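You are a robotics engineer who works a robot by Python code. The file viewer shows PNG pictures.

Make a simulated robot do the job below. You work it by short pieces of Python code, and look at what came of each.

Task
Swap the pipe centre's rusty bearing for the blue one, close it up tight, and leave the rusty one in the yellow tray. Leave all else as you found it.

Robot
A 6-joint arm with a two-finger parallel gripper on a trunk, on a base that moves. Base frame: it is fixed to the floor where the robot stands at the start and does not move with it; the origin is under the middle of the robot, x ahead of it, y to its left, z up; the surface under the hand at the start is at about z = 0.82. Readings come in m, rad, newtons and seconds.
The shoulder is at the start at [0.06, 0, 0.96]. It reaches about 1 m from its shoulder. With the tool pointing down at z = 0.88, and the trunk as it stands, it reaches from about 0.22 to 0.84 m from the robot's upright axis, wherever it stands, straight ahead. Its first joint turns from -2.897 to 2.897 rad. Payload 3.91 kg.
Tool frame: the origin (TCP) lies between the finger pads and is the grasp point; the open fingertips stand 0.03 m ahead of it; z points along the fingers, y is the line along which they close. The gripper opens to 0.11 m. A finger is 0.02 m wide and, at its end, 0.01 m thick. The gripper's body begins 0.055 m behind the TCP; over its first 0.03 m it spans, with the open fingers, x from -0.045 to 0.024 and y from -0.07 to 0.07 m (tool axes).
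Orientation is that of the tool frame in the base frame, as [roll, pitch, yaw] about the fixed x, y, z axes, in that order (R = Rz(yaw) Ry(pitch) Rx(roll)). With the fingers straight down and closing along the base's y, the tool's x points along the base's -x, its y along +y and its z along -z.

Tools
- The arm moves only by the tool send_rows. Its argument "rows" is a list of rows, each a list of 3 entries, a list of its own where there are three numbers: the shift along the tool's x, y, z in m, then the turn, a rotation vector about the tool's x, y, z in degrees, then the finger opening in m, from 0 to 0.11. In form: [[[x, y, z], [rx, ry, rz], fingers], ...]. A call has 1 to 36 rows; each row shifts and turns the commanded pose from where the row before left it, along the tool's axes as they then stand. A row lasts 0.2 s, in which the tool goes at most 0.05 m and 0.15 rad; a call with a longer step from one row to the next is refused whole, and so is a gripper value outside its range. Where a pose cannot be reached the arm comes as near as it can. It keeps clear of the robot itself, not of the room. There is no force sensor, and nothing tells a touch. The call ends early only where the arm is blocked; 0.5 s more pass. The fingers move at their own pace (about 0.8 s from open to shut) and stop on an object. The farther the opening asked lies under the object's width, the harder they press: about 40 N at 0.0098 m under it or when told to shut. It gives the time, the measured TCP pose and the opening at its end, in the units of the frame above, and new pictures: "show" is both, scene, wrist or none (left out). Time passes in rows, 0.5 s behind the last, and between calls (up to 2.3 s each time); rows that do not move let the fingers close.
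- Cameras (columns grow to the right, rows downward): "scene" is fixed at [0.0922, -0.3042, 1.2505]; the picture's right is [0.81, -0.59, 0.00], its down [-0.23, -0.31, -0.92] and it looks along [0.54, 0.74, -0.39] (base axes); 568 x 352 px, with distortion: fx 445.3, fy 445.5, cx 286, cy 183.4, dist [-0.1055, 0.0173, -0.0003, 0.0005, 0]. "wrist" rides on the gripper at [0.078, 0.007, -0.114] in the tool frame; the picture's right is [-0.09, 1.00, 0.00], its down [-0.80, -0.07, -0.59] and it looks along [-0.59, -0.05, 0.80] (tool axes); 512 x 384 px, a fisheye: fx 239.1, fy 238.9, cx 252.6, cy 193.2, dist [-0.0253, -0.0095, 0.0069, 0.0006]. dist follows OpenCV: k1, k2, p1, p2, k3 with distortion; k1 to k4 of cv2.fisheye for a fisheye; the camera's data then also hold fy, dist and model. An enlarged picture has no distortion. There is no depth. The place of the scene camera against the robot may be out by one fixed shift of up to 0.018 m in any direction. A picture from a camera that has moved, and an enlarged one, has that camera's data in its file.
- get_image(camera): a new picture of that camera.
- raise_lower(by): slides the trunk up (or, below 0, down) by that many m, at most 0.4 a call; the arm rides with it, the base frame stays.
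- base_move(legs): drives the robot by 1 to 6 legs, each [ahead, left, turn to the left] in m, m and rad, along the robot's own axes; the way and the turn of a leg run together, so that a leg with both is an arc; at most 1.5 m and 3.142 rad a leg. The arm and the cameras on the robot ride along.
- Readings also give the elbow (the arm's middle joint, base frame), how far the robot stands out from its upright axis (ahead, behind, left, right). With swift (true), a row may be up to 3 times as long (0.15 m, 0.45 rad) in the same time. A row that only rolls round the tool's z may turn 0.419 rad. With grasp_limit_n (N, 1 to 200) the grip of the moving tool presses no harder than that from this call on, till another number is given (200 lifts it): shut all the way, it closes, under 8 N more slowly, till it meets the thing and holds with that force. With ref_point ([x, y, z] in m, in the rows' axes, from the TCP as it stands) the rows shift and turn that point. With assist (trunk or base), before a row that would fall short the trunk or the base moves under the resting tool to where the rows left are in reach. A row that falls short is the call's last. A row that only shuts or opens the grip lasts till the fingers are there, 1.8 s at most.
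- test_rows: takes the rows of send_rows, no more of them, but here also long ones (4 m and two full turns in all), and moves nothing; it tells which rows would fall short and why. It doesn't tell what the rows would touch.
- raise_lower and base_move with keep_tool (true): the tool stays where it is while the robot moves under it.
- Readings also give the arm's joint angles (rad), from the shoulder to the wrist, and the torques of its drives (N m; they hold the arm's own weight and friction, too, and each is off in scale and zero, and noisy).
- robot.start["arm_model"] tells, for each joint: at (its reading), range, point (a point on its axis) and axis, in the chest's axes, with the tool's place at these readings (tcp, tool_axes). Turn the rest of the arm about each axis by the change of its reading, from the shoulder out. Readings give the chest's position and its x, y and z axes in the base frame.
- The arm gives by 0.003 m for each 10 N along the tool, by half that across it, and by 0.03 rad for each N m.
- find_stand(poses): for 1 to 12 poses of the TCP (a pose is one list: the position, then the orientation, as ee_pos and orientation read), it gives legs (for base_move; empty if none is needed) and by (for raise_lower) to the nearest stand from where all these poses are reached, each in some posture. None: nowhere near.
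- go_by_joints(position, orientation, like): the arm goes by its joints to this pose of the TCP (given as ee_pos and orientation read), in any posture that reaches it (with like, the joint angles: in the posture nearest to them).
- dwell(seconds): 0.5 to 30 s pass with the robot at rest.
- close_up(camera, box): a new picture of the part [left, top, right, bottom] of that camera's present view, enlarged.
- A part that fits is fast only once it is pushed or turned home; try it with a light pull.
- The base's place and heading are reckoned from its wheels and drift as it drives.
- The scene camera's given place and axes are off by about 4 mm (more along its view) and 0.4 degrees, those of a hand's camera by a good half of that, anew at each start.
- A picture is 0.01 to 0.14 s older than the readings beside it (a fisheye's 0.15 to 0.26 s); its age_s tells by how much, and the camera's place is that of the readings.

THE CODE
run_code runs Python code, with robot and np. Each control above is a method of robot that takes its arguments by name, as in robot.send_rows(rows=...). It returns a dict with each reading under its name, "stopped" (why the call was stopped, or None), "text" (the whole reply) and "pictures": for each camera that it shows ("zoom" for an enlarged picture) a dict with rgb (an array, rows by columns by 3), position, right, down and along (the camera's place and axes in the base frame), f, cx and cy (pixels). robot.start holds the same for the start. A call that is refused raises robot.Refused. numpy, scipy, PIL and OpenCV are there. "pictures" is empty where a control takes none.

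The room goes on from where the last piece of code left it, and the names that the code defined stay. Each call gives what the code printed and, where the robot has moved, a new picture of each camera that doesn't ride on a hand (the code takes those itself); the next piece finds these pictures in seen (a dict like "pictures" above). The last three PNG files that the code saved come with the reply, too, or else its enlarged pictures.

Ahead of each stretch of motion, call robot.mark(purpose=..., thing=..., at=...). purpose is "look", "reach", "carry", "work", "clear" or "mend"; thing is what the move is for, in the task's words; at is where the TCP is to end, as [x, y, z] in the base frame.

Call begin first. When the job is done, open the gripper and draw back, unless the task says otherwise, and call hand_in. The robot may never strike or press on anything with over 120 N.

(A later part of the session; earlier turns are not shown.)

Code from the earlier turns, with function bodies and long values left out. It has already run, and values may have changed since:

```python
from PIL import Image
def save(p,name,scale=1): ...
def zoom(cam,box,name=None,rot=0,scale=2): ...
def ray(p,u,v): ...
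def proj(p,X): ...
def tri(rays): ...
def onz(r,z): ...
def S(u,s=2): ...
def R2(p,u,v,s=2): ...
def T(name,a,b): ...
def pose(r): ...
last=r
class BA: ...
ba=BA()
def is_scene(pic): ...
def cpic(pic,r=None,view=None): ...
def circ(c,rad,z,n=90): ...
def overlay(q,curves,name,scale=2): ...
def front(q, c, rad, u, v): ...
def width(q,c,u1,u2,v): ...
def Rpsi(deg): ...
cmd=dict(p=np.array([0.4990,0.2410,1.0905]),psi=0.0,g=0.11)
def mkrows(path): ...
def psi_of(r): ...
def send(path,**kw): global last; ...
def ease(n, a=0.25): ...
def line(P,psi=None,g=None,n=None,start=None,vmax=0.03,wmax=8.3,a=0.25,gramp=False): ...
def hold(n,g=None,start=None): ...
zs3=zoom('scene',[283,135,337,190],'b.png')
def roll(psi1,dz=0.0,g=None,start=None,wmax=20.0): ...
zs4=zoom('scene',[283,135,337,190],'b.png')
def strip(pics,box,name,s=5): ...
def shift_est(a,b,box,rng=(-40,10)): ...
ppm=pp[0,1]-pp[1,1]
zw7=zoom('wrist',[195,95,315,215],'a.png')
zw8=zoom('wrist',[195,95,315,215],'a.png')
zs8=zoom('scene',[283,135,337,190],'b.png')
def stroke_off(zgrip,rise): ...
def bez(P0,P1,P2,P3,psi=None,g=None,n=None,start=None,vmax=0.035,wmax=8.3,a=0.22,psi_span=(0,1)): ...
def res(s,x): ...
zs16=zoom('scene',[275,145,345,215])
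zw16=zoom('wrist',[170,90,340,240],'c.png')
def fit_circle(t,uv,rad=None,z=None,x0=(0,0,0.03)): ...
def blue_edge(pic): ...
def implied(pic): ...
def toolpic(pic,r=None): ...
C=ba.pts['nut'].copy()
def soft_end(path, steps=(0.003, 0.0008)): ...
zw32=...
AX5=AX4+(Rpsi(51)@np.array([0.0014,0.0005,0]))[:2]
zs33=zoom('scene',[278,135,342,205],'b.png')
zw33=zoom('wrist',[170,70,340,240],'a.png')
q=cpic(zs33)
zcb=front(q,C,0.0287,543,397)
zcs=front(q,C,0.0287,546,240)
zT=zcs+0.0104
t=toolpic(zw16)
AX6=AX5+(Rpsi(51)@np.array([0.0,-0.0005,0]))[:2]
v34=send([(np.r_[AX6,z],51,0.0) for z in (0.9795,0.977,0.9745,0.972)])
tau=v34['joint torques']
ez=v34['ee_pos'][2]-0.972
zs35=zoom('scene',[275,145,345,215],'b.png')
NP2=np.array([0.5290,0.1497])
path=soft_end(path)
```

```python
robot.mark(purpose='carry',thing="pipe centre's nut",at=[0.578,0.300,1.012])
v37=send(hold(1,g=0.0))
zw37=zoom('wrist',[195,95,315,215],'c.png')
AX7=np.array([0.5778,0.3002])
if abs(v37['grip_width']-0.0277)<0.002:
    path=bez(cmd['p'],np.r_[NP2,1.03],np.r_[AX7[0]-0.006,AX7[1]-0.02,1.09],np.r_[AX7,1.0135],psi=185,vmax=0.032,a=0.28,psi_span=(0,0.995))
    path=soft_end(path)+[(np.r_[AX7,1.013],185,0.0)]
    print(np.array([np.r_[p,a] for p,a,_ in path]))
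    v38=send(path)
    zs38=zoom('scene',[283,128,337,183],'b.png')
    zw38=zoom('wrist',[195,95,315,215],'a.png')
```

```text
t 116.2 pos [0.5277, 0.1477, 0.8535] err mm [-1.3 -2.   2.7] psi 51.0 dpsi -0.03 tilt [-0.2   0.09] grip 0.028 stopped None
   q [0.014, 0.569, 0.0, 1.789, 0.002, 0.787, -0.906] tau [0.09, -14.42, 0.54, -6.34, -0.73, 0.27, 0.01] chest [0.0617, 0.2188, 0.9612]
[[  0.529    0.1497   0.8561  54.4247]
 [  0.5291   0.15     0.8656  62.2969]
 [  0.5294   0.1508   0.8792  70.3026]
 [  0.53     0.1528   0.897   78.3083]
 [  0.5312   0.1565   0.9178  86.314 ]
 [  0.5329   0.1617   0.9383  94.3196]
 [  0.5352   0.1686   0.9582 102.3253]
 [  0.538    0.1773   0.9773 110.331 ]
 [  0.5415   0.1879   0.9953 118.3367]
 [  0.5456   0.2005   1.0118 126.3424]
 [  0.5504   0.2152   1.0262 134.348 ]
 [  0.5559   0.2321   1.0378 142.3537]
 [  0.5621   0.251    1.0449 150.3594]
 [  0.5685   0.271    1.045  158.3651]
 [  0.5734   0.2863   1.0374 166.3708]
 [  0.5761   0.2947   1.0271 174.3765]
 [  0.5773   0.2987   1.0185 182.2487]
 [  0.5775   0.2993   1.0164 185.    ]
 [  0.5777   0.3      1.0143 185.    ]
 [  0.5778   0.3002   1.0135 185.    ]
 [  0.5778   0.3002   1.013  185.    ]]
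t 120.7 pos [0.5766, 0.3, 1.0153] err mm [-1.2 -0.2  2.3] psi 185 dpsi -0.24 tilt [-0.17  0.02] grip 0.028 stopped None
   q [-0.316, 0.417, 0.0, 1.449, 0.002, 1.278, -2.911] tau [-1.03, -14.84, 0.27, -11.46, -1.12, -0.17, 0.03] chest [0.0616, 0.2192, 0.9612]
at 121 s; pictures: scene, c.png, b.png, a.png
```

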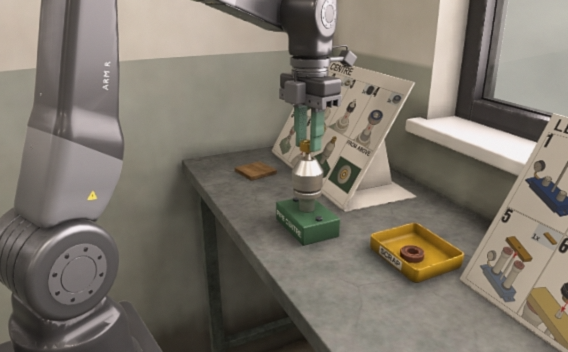

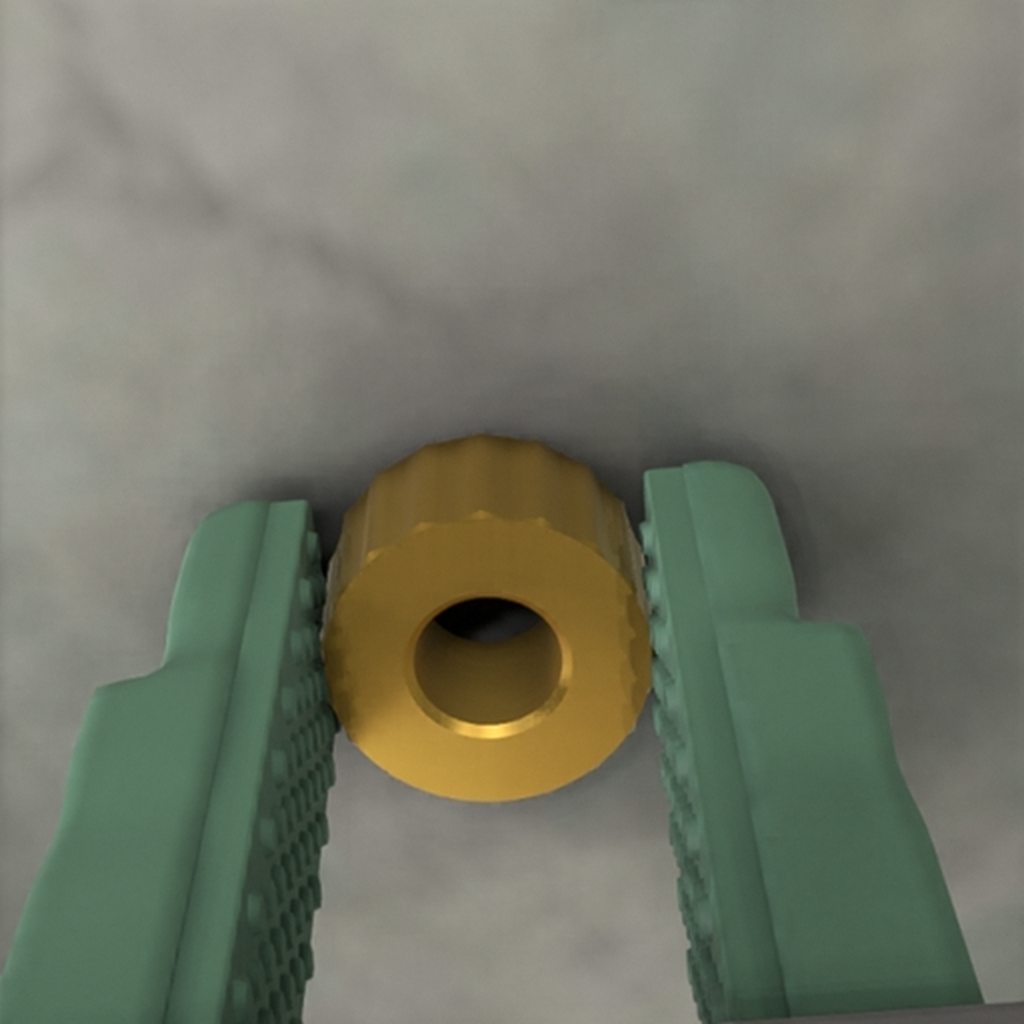

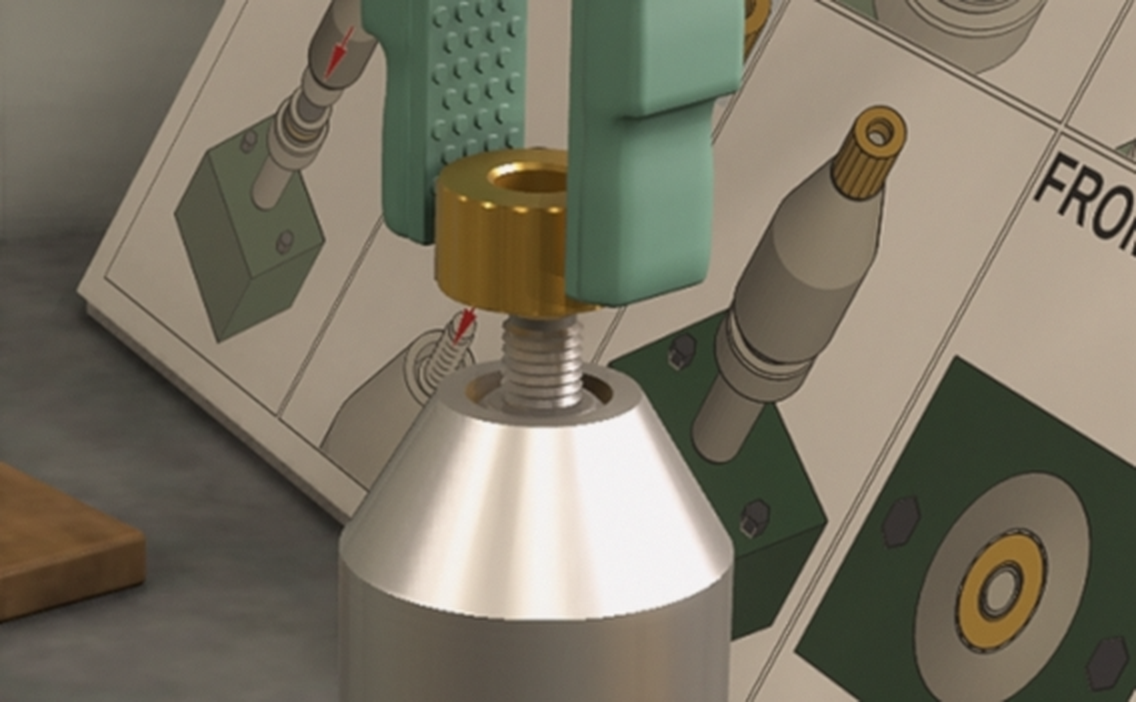

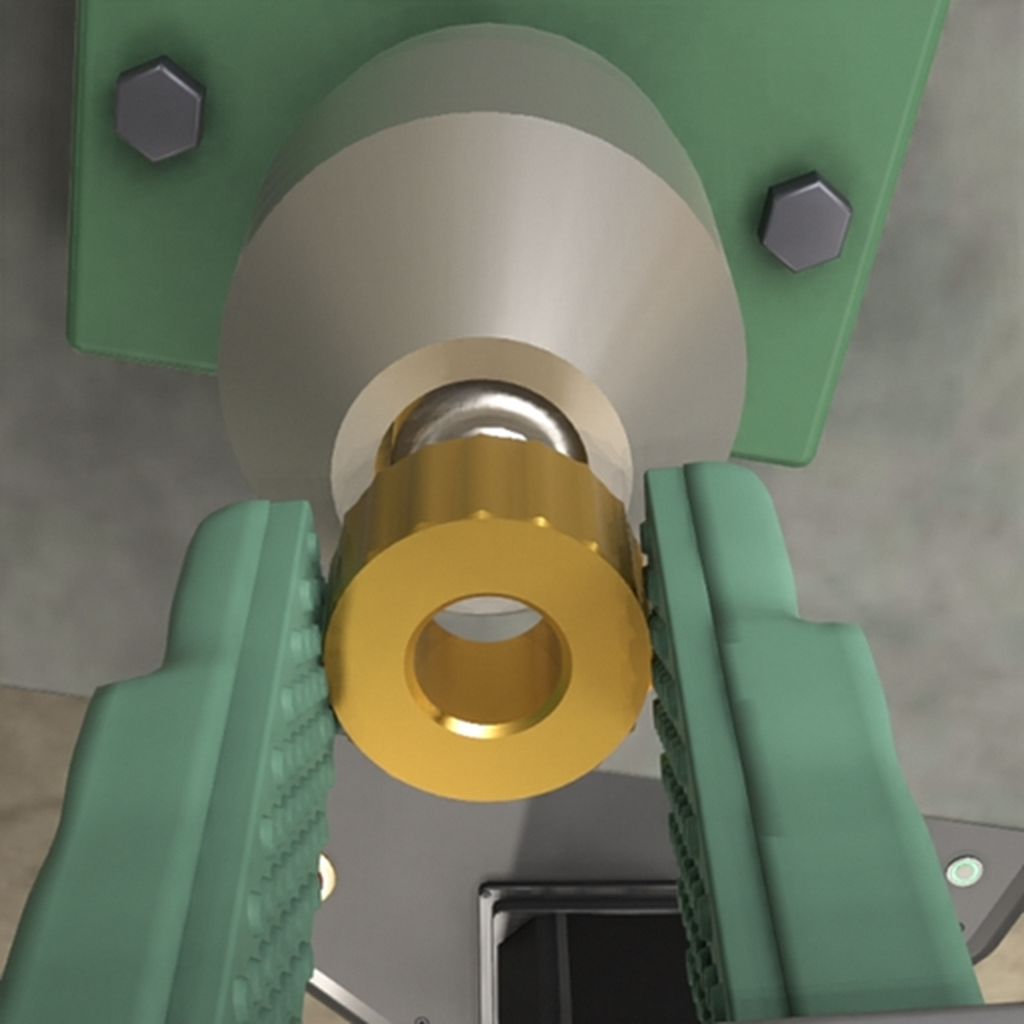

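```python
def axis_from_bolts(pic,b1,b2,zT,psi):
    t=toolpic(pic); out=[]
    for nm,uv in (('bolt',b1),('bolt2',b2)):
        X=ba.pts[nm]; out.append(onz(R2(t,*uv),zT-X[2])[:2]-(Rpsi(psi).T@(X-C))[:2])
    return np.array(out)*1000,np.mean(out,0)*1000
q=cpic(zs38); print('nut left edge',width(q,C,435,435+198,240),'stud',width(q,C,502,583,360))
znb=front(q,C,0.014,535,315); znt=front(q,C,0.014,535,208); print('nut bottom',znb,'top',znt)
t=toolpic(zw38); n,_=fit_circle(t,[(326,659),(652,659),(489,518),(489,802)],rad=0.0138); print('nut',n)
zT=znt+n[2]; print('zT',zT)
print('bolts',axis_from_bolts(zw38,(805,227),(159,113),zT,185))
print('cone top',fit_circle(t,[(331,475),(633,475),(483,337)],z=zT-0.9627))
print('shaft',fit_circle(t,[(390,455),(586,455),(487,385)],z=zT-0.959))
# reference: nut still on the thread
print('ref8',axis_from_bolts(zw8,(816,249),(142,147),0.979+0.0065+0.0168,185),fit_circle(toolpic(zw8),[(324,661),(653,661),(489,517),(489,804)],rad=0.0138))
print('ref7',axis_from_bolts(zw7,(822,241),(144,152),0.979+0.0049+0.0174,185),fit_circle(toolpic(zw7),[(323,656),(652,656),(488,511),(488,799)],rad=0.0138))
print('ref8 cone top',fit_circle(toolpic(zw8),[(336,500),(630,480),(485,390)],z=0.979+0.0065+0.0168-0.9627))
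```

```text
nut left edge (np.float64(0.02843272802246173), np.float64(-0.0013432142781076442)) stud (np.float64(0.011733293249486892), np.float64(0.00021587883827404184))
nut bottom 0.9794927451845779 top 0.9954011809191626
nut [-0.0006  0.0001  0.0183]
zT 1.013727881498461
bolts (array([[0.6629, 0.1136],
       [0.1896, 1.3874]]), array([0.4263, 0.7505]))
cone top (array([ 0.0008, -0.0004,  0.0148]), np.float64(1.900656610724612e-15))
shaft (array([-0.0009,  0.0001,  0.0101]), np.float64(2.8782417034912123e-13))
ref8 (array([[ 1.3779,  0.043 ],
       [-1.0383,  0.4409]]), array([0.1698, 0.242 ])) (array([0.0001, 0.0001, 0.017 ]), np.float64(8.859093066756088e-05))
ref7 (array([[ 2.7735,  0.7073],
       [-1.436 ,  0.7788]]), array([0.6688, 0.743 ])) (array([0.0006, 0.0001, 0.0171]), np.float64(9.848790455091844e-05))
ref8 cone top (array([0.0008, 0.    , 0.0143]), np.float64(4.8730958238509566e-14))
at 121 s; pictures: none, as the robot has not moved
```

```python
AX8=np.array([0.5790,0.2998])
robot.mark(purpose='carry',thing="pipe centre's nut",at=[0.578,0.300,1.003])
v39=send([(np.r_[AX8,z],185,0.0) for z in (1.0115,1.009,1.0065,1.0045,1.0032,1.0028)])
zs39=zoom('scene',[283,135,337,190],'b.png')
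zw39=zoom('wrist',[195,95,315,215],'a.png')
e,dy=shift_est(zs8,zs39,(225,66,278,110),rng=(-25,15)); print(e,'above tight by',6.5-dy/ppm,'mm')
```

```text
t 122.1 pos [0.5785, 0.2995, 1.0062] err mm [-0.5 -0.3  3.4] psi 185 dpsi -0.24 tilt [-0.17  0.02] grip 0.028 stopped None
   q [-0.314, 0.429, 0.0, 1.459, 0.002, 1.253, -2.913] tau [1.04, -13.76, 0.49, -11.02, -1.15, -0.12, -0.06] chest [0.0615, 0.2193, 0.9613]
117.124855 above tight by 6.984728306077683 mm
at 122 s; pictures: scene, b.png, a.png
```

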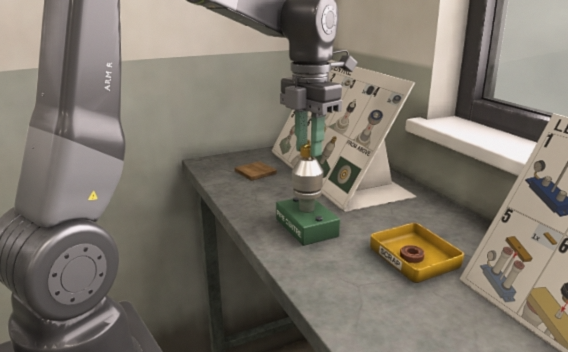

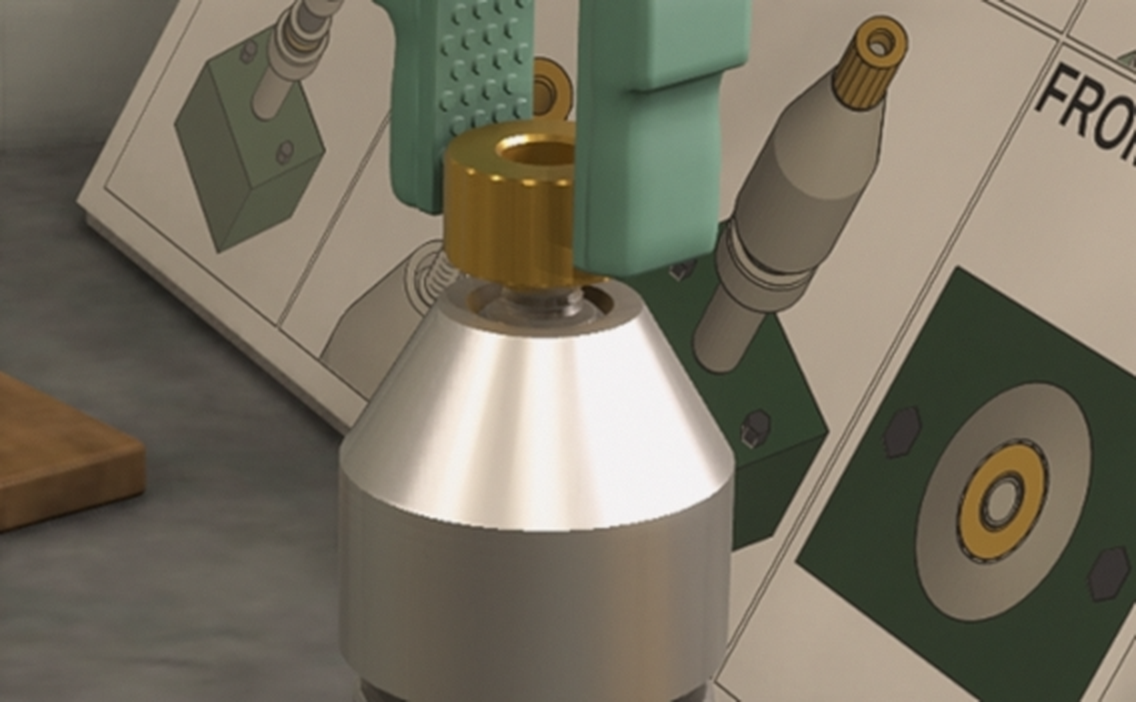

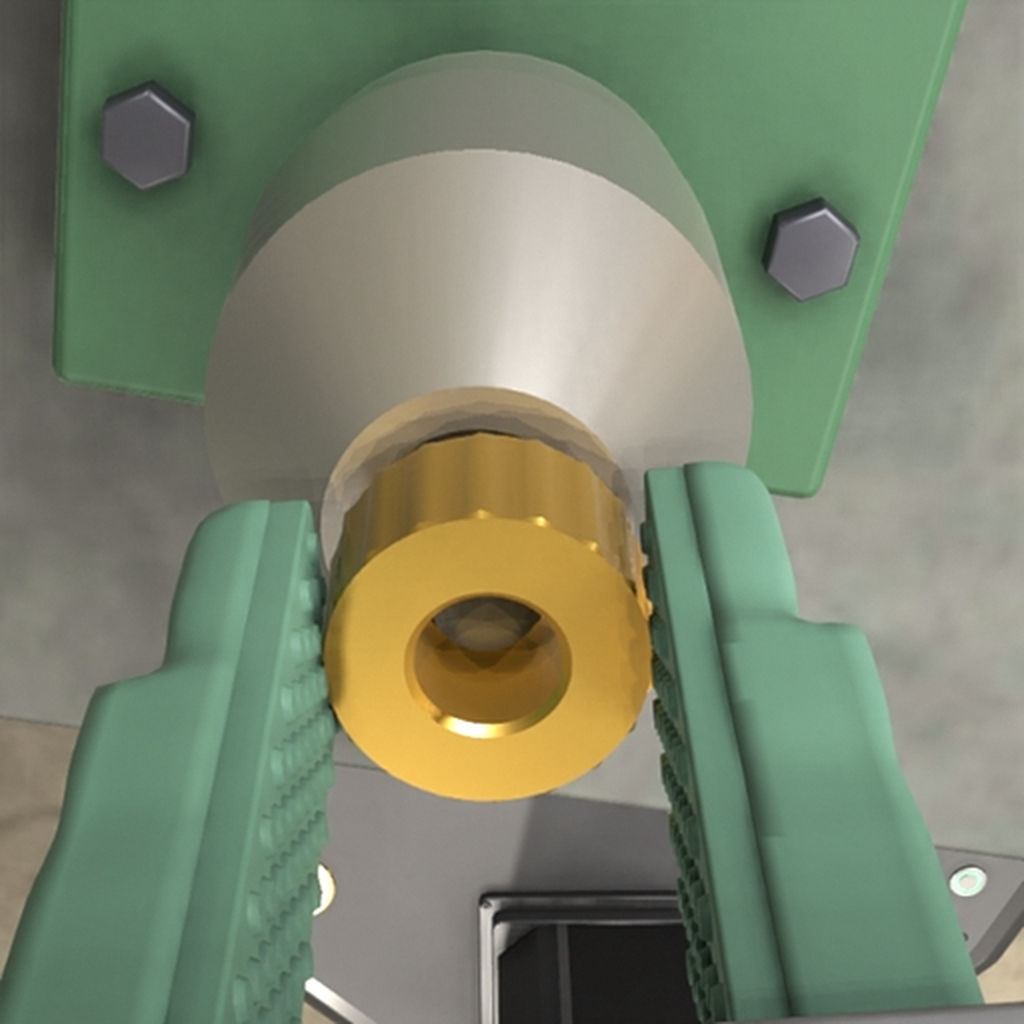

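```python
robot.mark(purpose='work',thing="pipe centre's nut",at=[0.578,0.300,1.001])
AX=np.array([0.5784,0.2999])
rr=roll(-150,dz=-0.0024,wmax=18)
n=len(rr); rr=[(np.r_[AX8+(AX-AX8)*(0.25 if i==0 else 0.5 if i<n-2 else 0.75 if i==n-2 else 1.0),p[2]],a,g) for i,(p,a,g) in enumerate(rr)]
v40=send(rr)
zs40=zoom('scene',[283,135,337,190],'b.png')
zw40=zoom('wrist',[195,95,315,215],'a.png')
def height(z):
    e,dy=shift_est(zs4,z,(240,86,300,122),rng=(-30,5)); return -dy/ppm,e
print('above tight',height(zs40))
```

```text
t 126.8 pos [0.5782, 0.2989, 1.0042] err mm [-0.2 -1.   3.8] psi -150.0 dpsi 0.37 tilt [0.15 0.19] grip 0.0279 stopped None
   q [-0.314, 0.428, 0.0, 1.466, 0.003, 1.244, 2.925] tau [1.86, -13.07, 0.43, -8.19, -1.4, 0.56, -0.15] chest [0.0616, 0.2195, 0.9612]
above tight (np.float64(5.36230688598543), np.float32(47.408497))
at 127 s; pictures: scene, b.png, a.png
```

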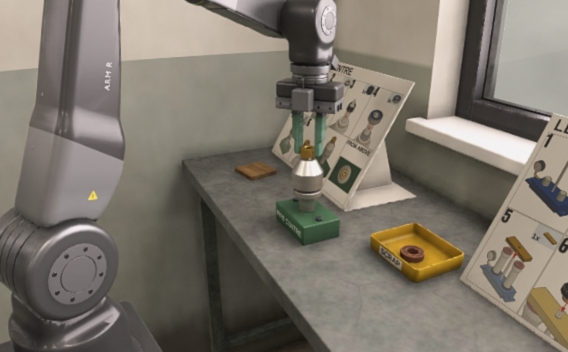

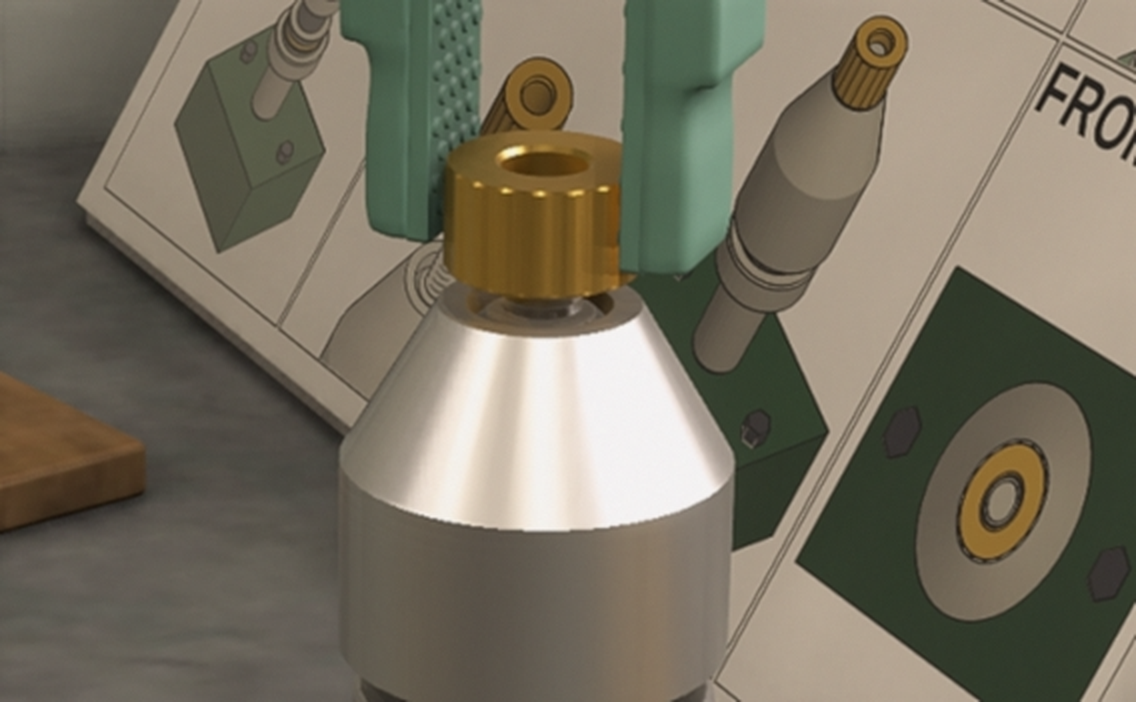

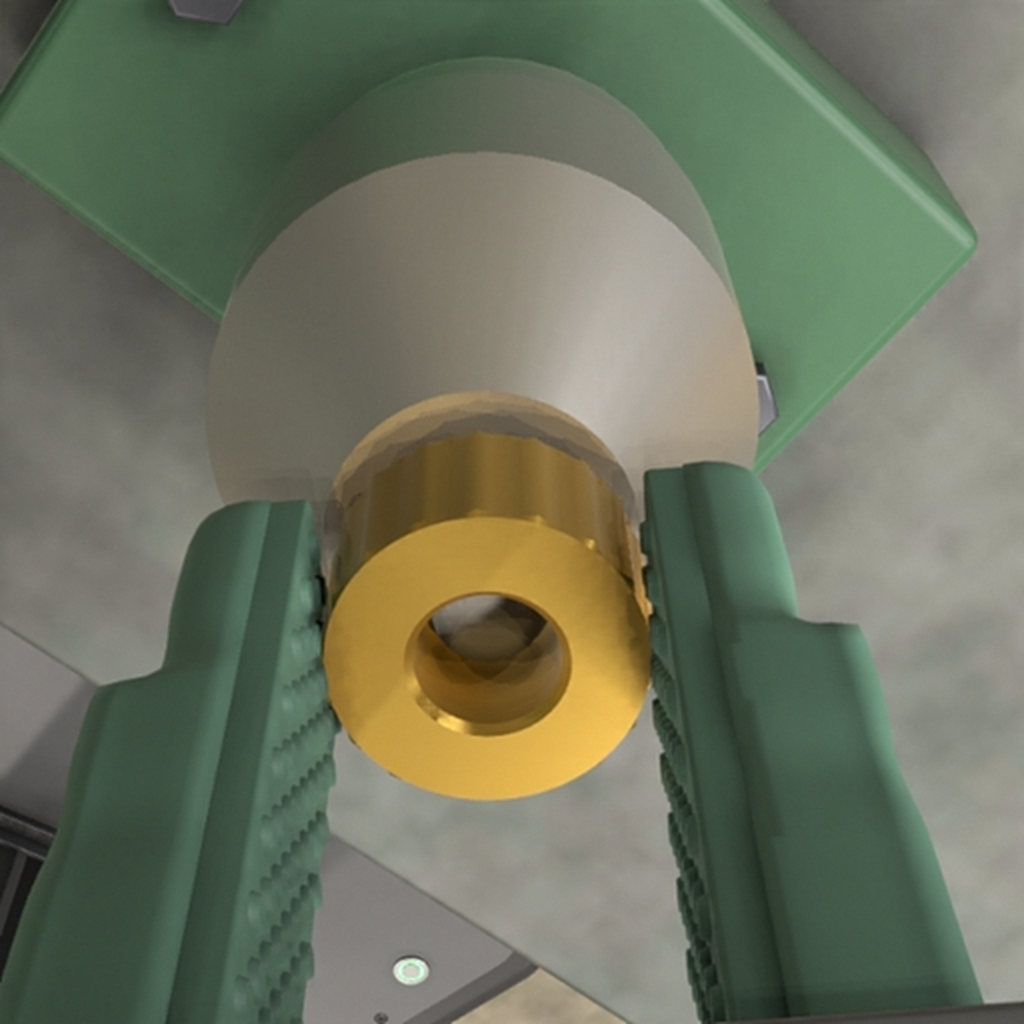

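```python
AX=np.array([0.5782,0.3002])
def stroke_on(zgrip,psi0=185,psi1=-150,turn=True):
    path=hold(1,g=0.038)
    rr=roll(psi0,dz=zgrip-cmd['p'][2],start=path[-1],wmax=23.5)
    path+=[(np.r_[AX,p[2]],a,g) for p,a,g in rr]
    path+=hold(1,g=0.0,start=path[-1])
    send(path)
    if last['stopped'] or not turn: return last
    return send(roll(psi1,dz=-0.00175*(psi0-psi1)/360,wmax=20))
robot.mark(purpose='work',thing="pipe centre's nut",at=[0.578,0.300,0.998])
v41=stroke_on(1.0004)
zs41=zoom('scene',[283,135,337,190],'a.png'); h,e=height(zs41); print('above tight',h,e)
if abs(h-3.73)<0.3 and not last['stopped']:
    v42=stroke_on(0.9988)
    zs42=zoom('scene',[283,135,337,190],'b.png'); print('above tight',height(zs42))
    zw42=zoom('wrist',[195,95,315,215],'c.png')
```

```text
t 132.3 pos [0.5768, 0.2992, 1.0018] err mm [-1.4 -1.   1.4] psi 185.0 dpsi -0.07 tilt [-0.23 -0.05] grip 0.0279 stopped None
   q [-0.314, 0.433, 0.0, 1.466, 0.0, 1.246, -2.915] tau [-0.85, -14.13, 0.63, -11.28, -0.87, -0.1, 0.04] chest [0.0616, 0.2191, 0.9612]
t 136.9 pos [0.5782, 0.2993, 1.0009] err mm [ 0.  -0.9  2.1] psi -150.0 dpsi -0.03 tilt [-0.07  0.13] grip 0.0279 stopped None
   q [-0.314, 0.433, 0.0, 1.47, 0.002, 1.237, 2.93] tau [-0.55, -14.15, 0.33, -11.9, -1.12, -0.6, 0.01] chest [0.0613, 0.2197, 0.959]
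above tight 3.7566443721027487 209.93648
t 142.2 pos [0.5767, 0.2993, 1.0016] err mm [-1.5 -0.9  2.8] psi 185.0 dpsi 0.27 tilt [-0.32 -0.24] grip 0.0279 stopped None
   q [-0.316, 0.433, 0.0, 1.468, 0.0, 1.246, -2.918] tau [-1.28, -14.3, 0.32, -11.26, -0.78, -0.14, 0.03] chest [0.0617, 0.2197, 0.9589]
t 146.8 pos [0.5774, 0.2999, 1.0003] err mm [-0.8 -0.3  3.1] psi -150.0 dpsi 0.02 tilt [-0.08 -0.09] grip 0.0279 stopped None
   q [-0.316, 0.435, 0.0, 1.473, -0.002, 1.237, 2.936] tau [-0.89, -13.73, 0.11, -12.04, -0.94, -0.62, 0.01] chest [0.0613, 0.2197, 0.9589]
above tight (np.float64(2.0297997817006195), np.float32(362.07043))
at 147 s; pictures: scene, a.png, b.png, c.png
```

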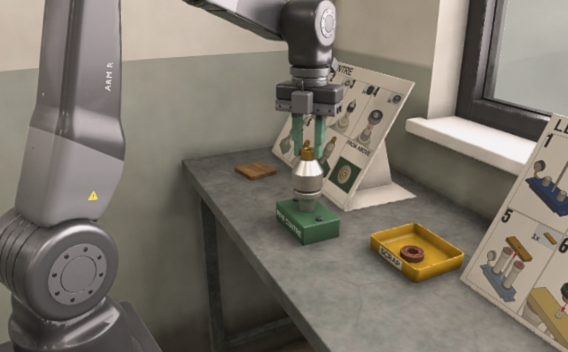

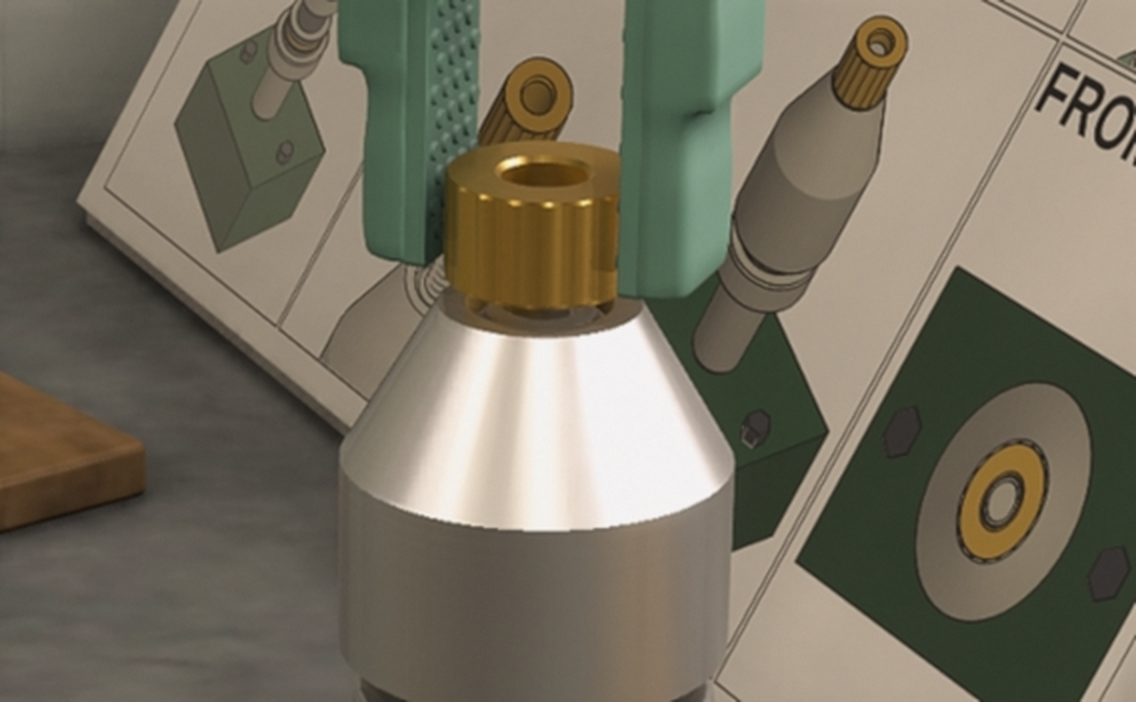

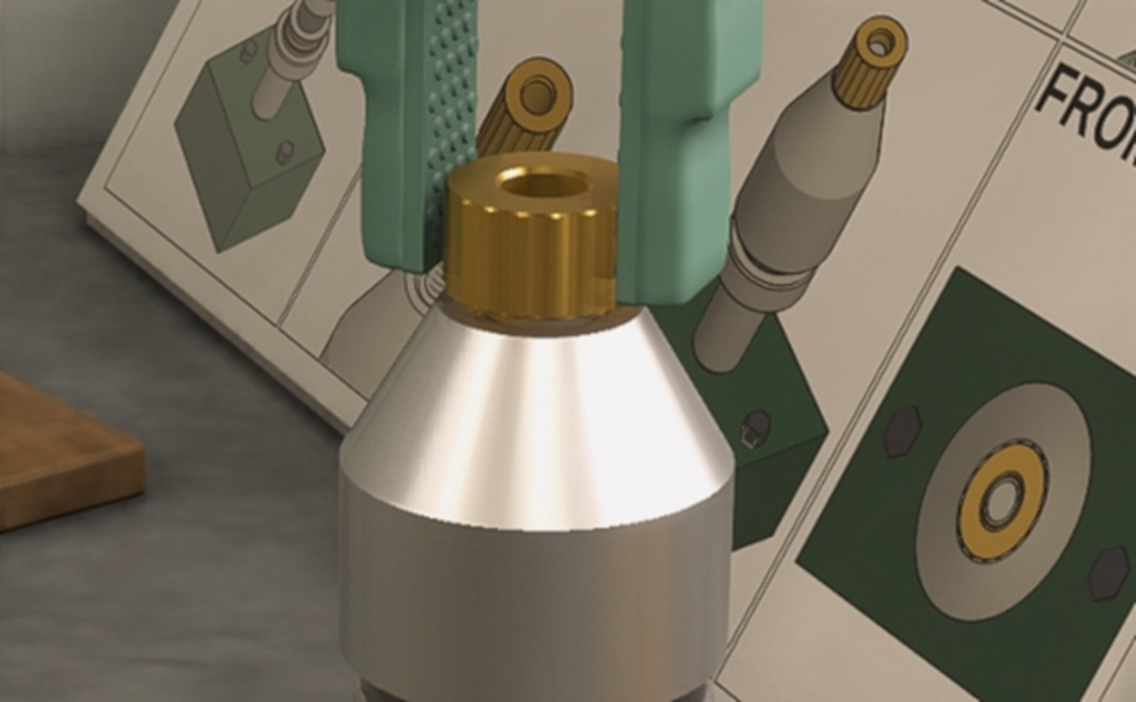

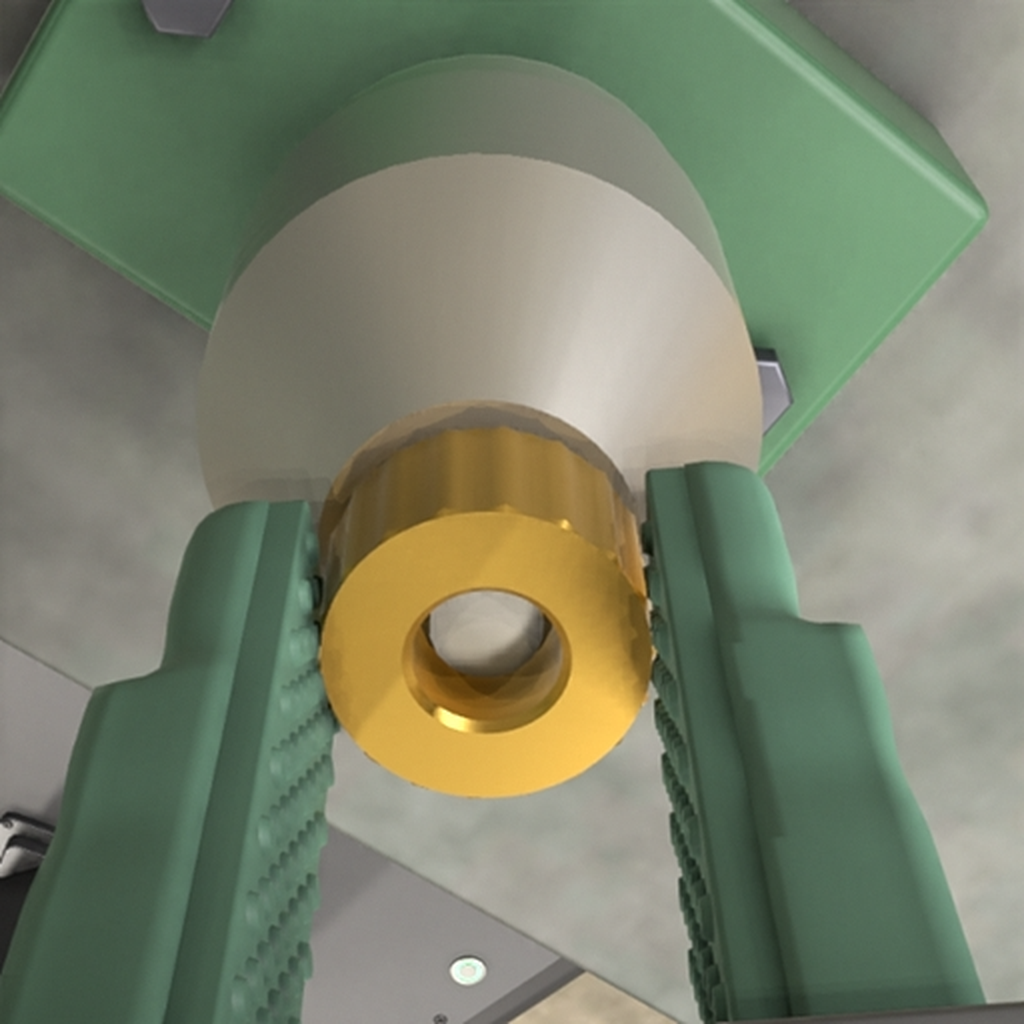

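```python
robot.mark(purpose='work',thing="pipe centre's nut",at=[0.578,0.300,0.996])
v43=stroke_on(0.9968)
zs43=zoom('scene',[283,135,337,190],'b.png'); print('above tight',height(zs43))
zw43=zoom('wrist',[195,95,315,215],'c.png')
```

```text
t 152.4 pos [0.5779, 0.2998, 0.9998] err mm [-0.3 -0.4  3. ] psi 185.0 dpsi -0.02 tilt [-0.11 -0.1 ] grip 0.0277 stopped None
   q [-0.316, 0.436, 0.0, 1.471, -0.002, 1.237, -2.913] tau [-1.95, -14.47, 0.72, -11.83, -0.36, -0.23, -0.02] chest [0.0617, 0.2195, 0.9589]
t 157.0 pos [0.5784, 0.3006, 0.9986] err mm [0.2 0.4 3.4] psi -150.0 dpsi -0.21 tilt [-0.28 -0.2 ] grip 0.0277 stopped None
   q [-0.318, 0.438, 0.0, 1.475, -0.003, 1.23, 2.937] tau [-0.9, -13.8, 0.27, -12.1, -0.92, -0.84, 0.06] chest [0.0613, 0.2197, 0.959]
above tight (np.float64(0.45443278694779965), np.float32(318.66196))
at 157 s; pictures: scene, b.png, c.png
```

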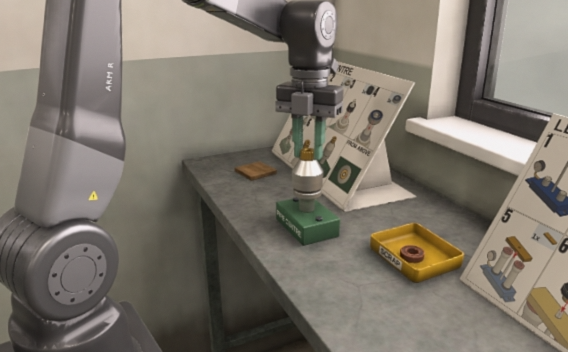

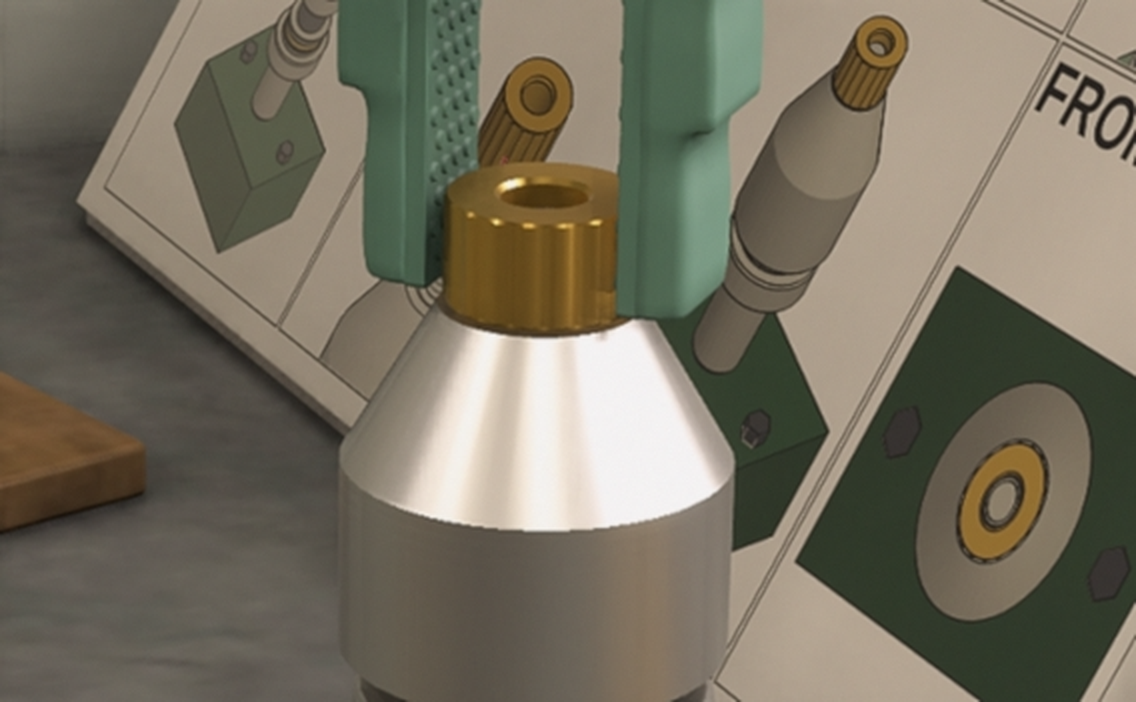

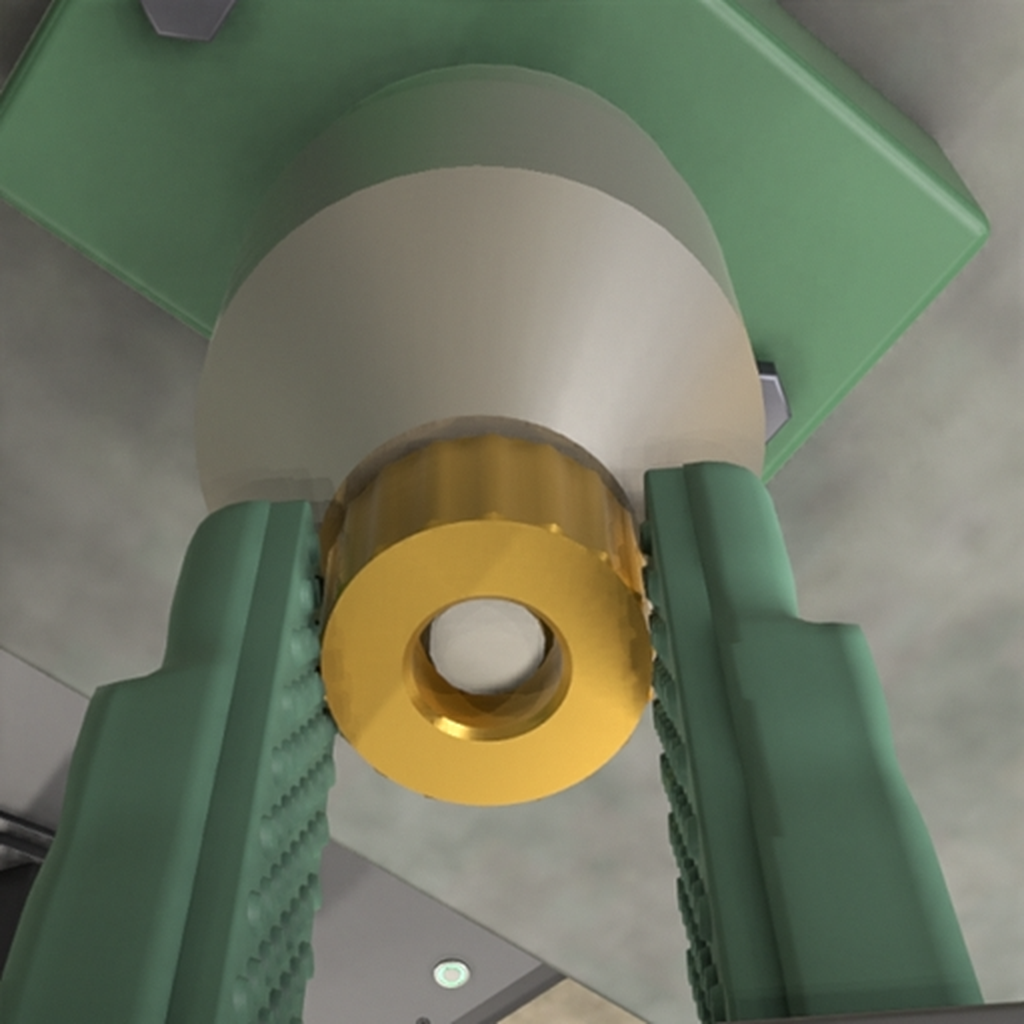

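```python
robot.mark(purpose='work',thing="pipe centre's nut",at=[0.578,0.300,0.996])
AX=np.array([0.5780,0.3000])
v44=stroke_on(0.9954,psi0=10,turn=False)
zw44=zoom('wrist',[195,95,315,215])
v45=send(roll(-88,dz=-0.0005,wmax=16))
zw45=zoom('wrist',[195,95,315,215],'a.png')
zs45=zoom('scene',[283,135,337,190],'b.png')
strip([zw44,zw45],(130,190,360,420),'c.png',2)
```

```text
t 160.9 pos [0.5773, 0.2994, 0.9977] err mm [-0.7 -0.6  2.3] psi 10.0 dpsi 0.23 tilt [-0.16 -0.06] grip 0.0277 stopped None
   q [-0.314, 0.436, 0.0, 1.477, 0.0, 1.23, 0.134] tau [0.44, -15.08, 0.08, -11.49, -1.27, -0.09, 0.01] chest [0.0618, 0.22, 0.9589]
t 163.0 pos [0.5768, 0.2989, 0.9973] err mm [-1.2 -1.1  2.4] psi -88.0 dpsi 0.53 tilt [-0.26 -0.07] grip 0.0276 stopped None
   q [-0.314, 0.436, 0.0, 1.478, 0.0, 1.229, 1.841] tau [-0.55, -15.88, 0.48, -14.4, -1.2, -0.6, 0.42] chest [0.0617, 0.2198, 0.9589]
at 163 s; pictures: scene, a.png, b.png, c.png
```

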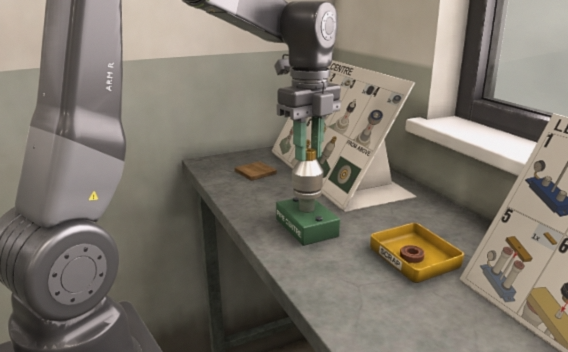

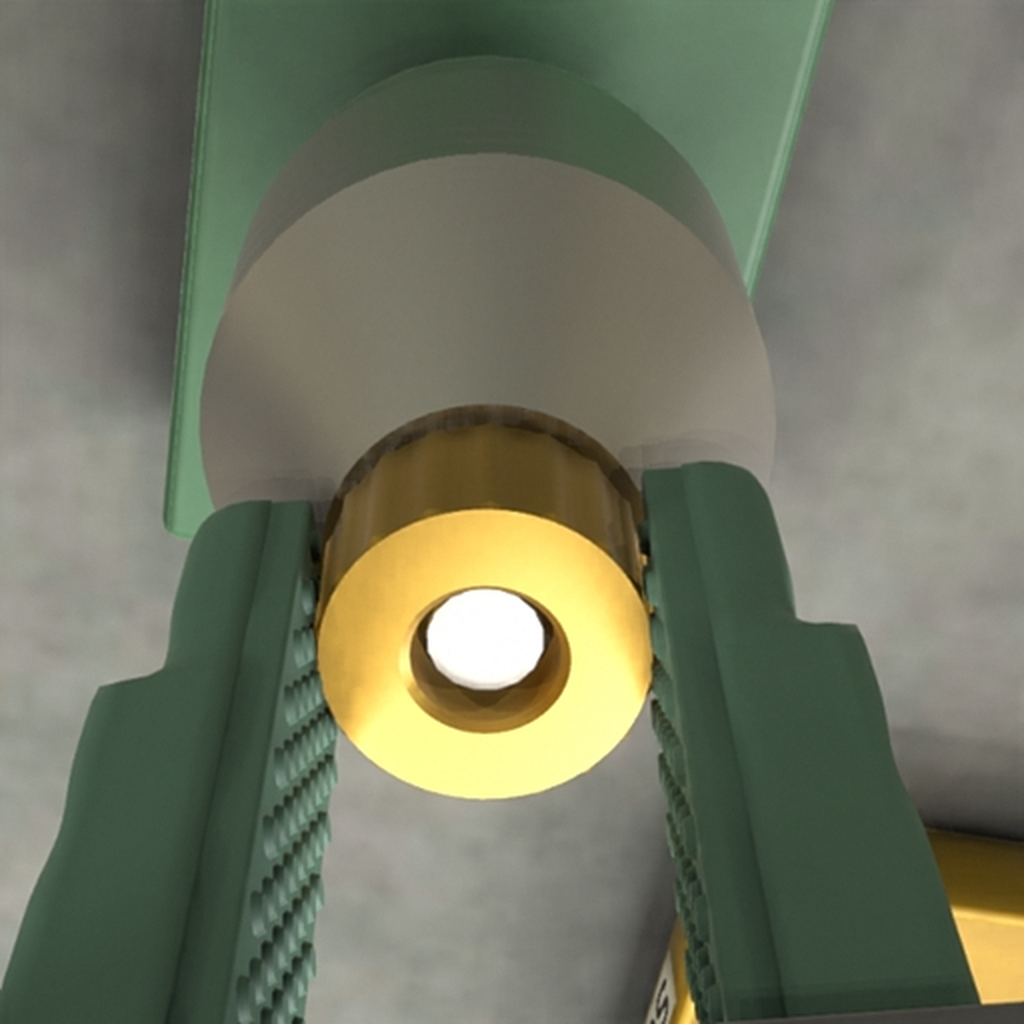

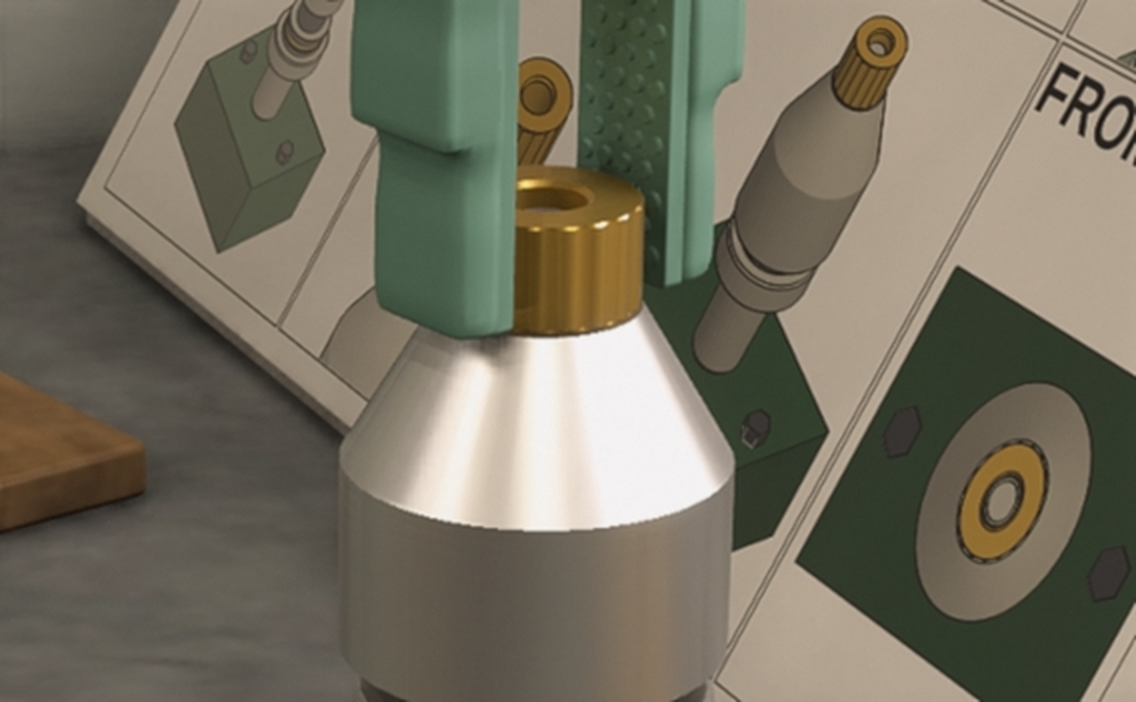

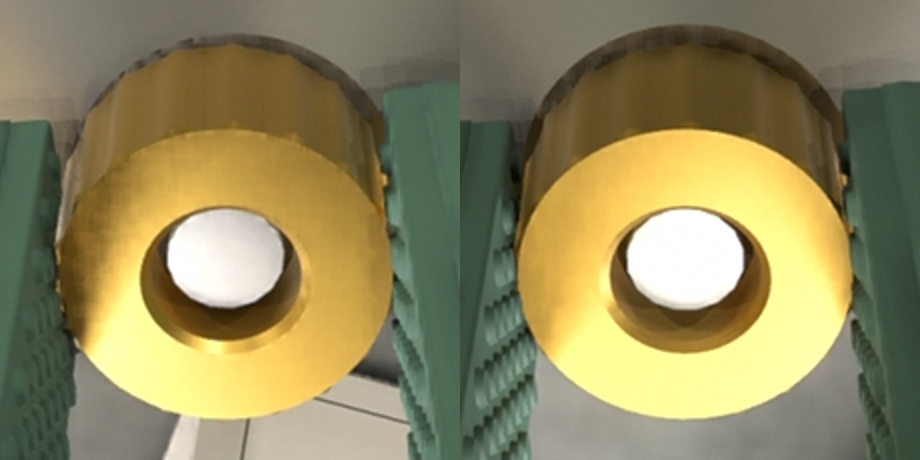

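```python
P=cmd['p'].copy()
v46=send([(P,a,0.0) for a in (-91,-94.5,-97,-98)])
zw46=zoom('wrist',[195,95,315,215])
zs46=zoom('scene',[283,135,337,190])
strip([zw45,zw46],(130,190,360,420),'c.png',2)
strip([zs3,zs45,zs46],(210,70,335,180),'b.png',3)
```

```text
t 164.2 pos [0.5768, 0.2992, 0.9974] err mm [-1.2 -0.8  2.5] psi -98 dpsi 0.79 tilt [-0.18  0.2 ] grip 0.0277 stopped None
   q [-0.312, 0.436, 0.0, 1.478, 0.005, 1.229, 2.005] tau [0.57, -15.1, 0.33, -13.15, -0.96, -0.7, 0.7] chest [0.0615, 0.2198, 0.9589]
at 164 s; pictures: scene, c.png, b.png
```

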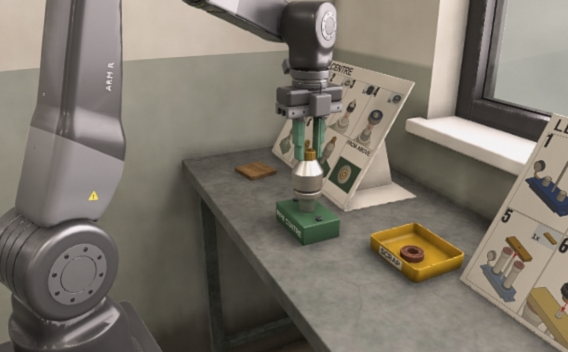

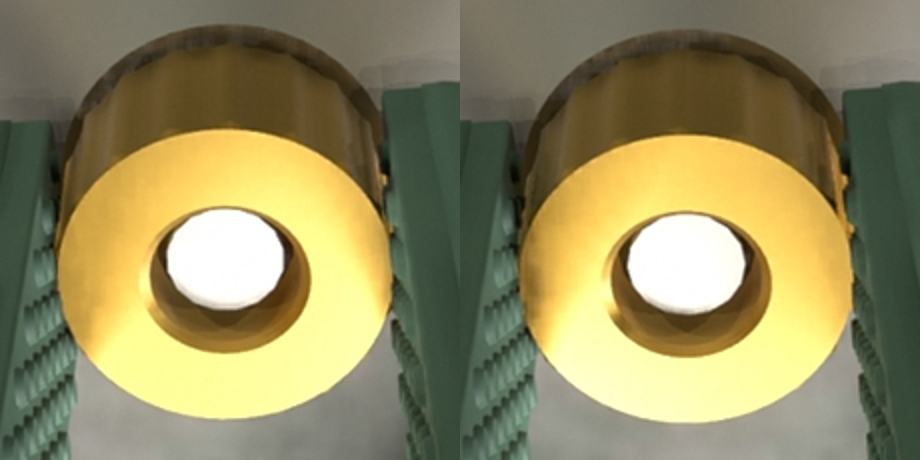

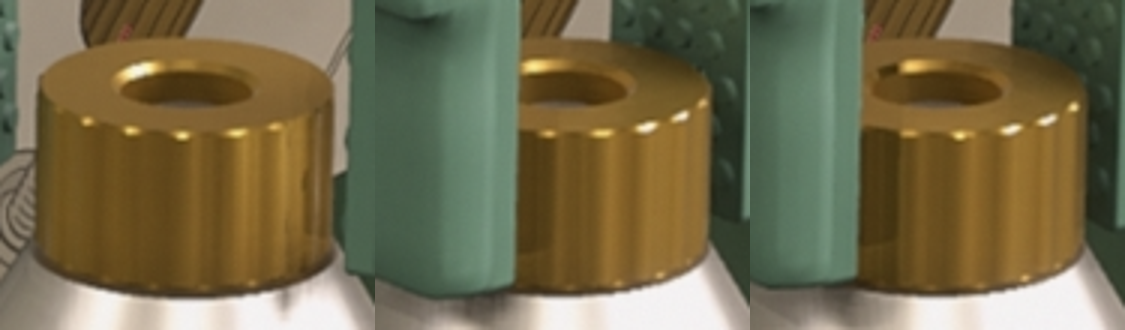

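```python
v47=send([(P,a,0.0) for a in (-101,-104.5,-107,-108)])
zw47=zoom('wrist',[195,95,315,215])
zs47=zoom('scene',[283,135,337,190])
strip([zw46,zw47],(130,190,360,420),'c.png',2)
ims=[Image.fromarray(z['rgb']).crop((215,75,330,175)).resize((920,800),Image.BICUBIC).crop((0,150,920,400)) for z in (zs3,zs45,zs46,zs47)]
out=Image.new('RGB',(920,1000))
for i,m in enumerate(ims): out.paste(m,(0,250*i))
out.save('b.png')
```

```text
t 165.3 pos [0.5765, 0.2996, 0.9978] err mm [-1.5 -0.4  2.9] psi -108 dpsi 0.48 tilt [-0.27  0.02] grip 0.0281 stopped None
   q [-0.316, 0.438, 0.0, 1.477, 0.002, 1.23, 2.19] tau [0.69, -15.1, 0.4, -12.24, -1.14, -0.42, 0.47] chest [0.0616, 0.2199, 0.9589]
at 165 s; pictures: scene, c.png, b.png
```

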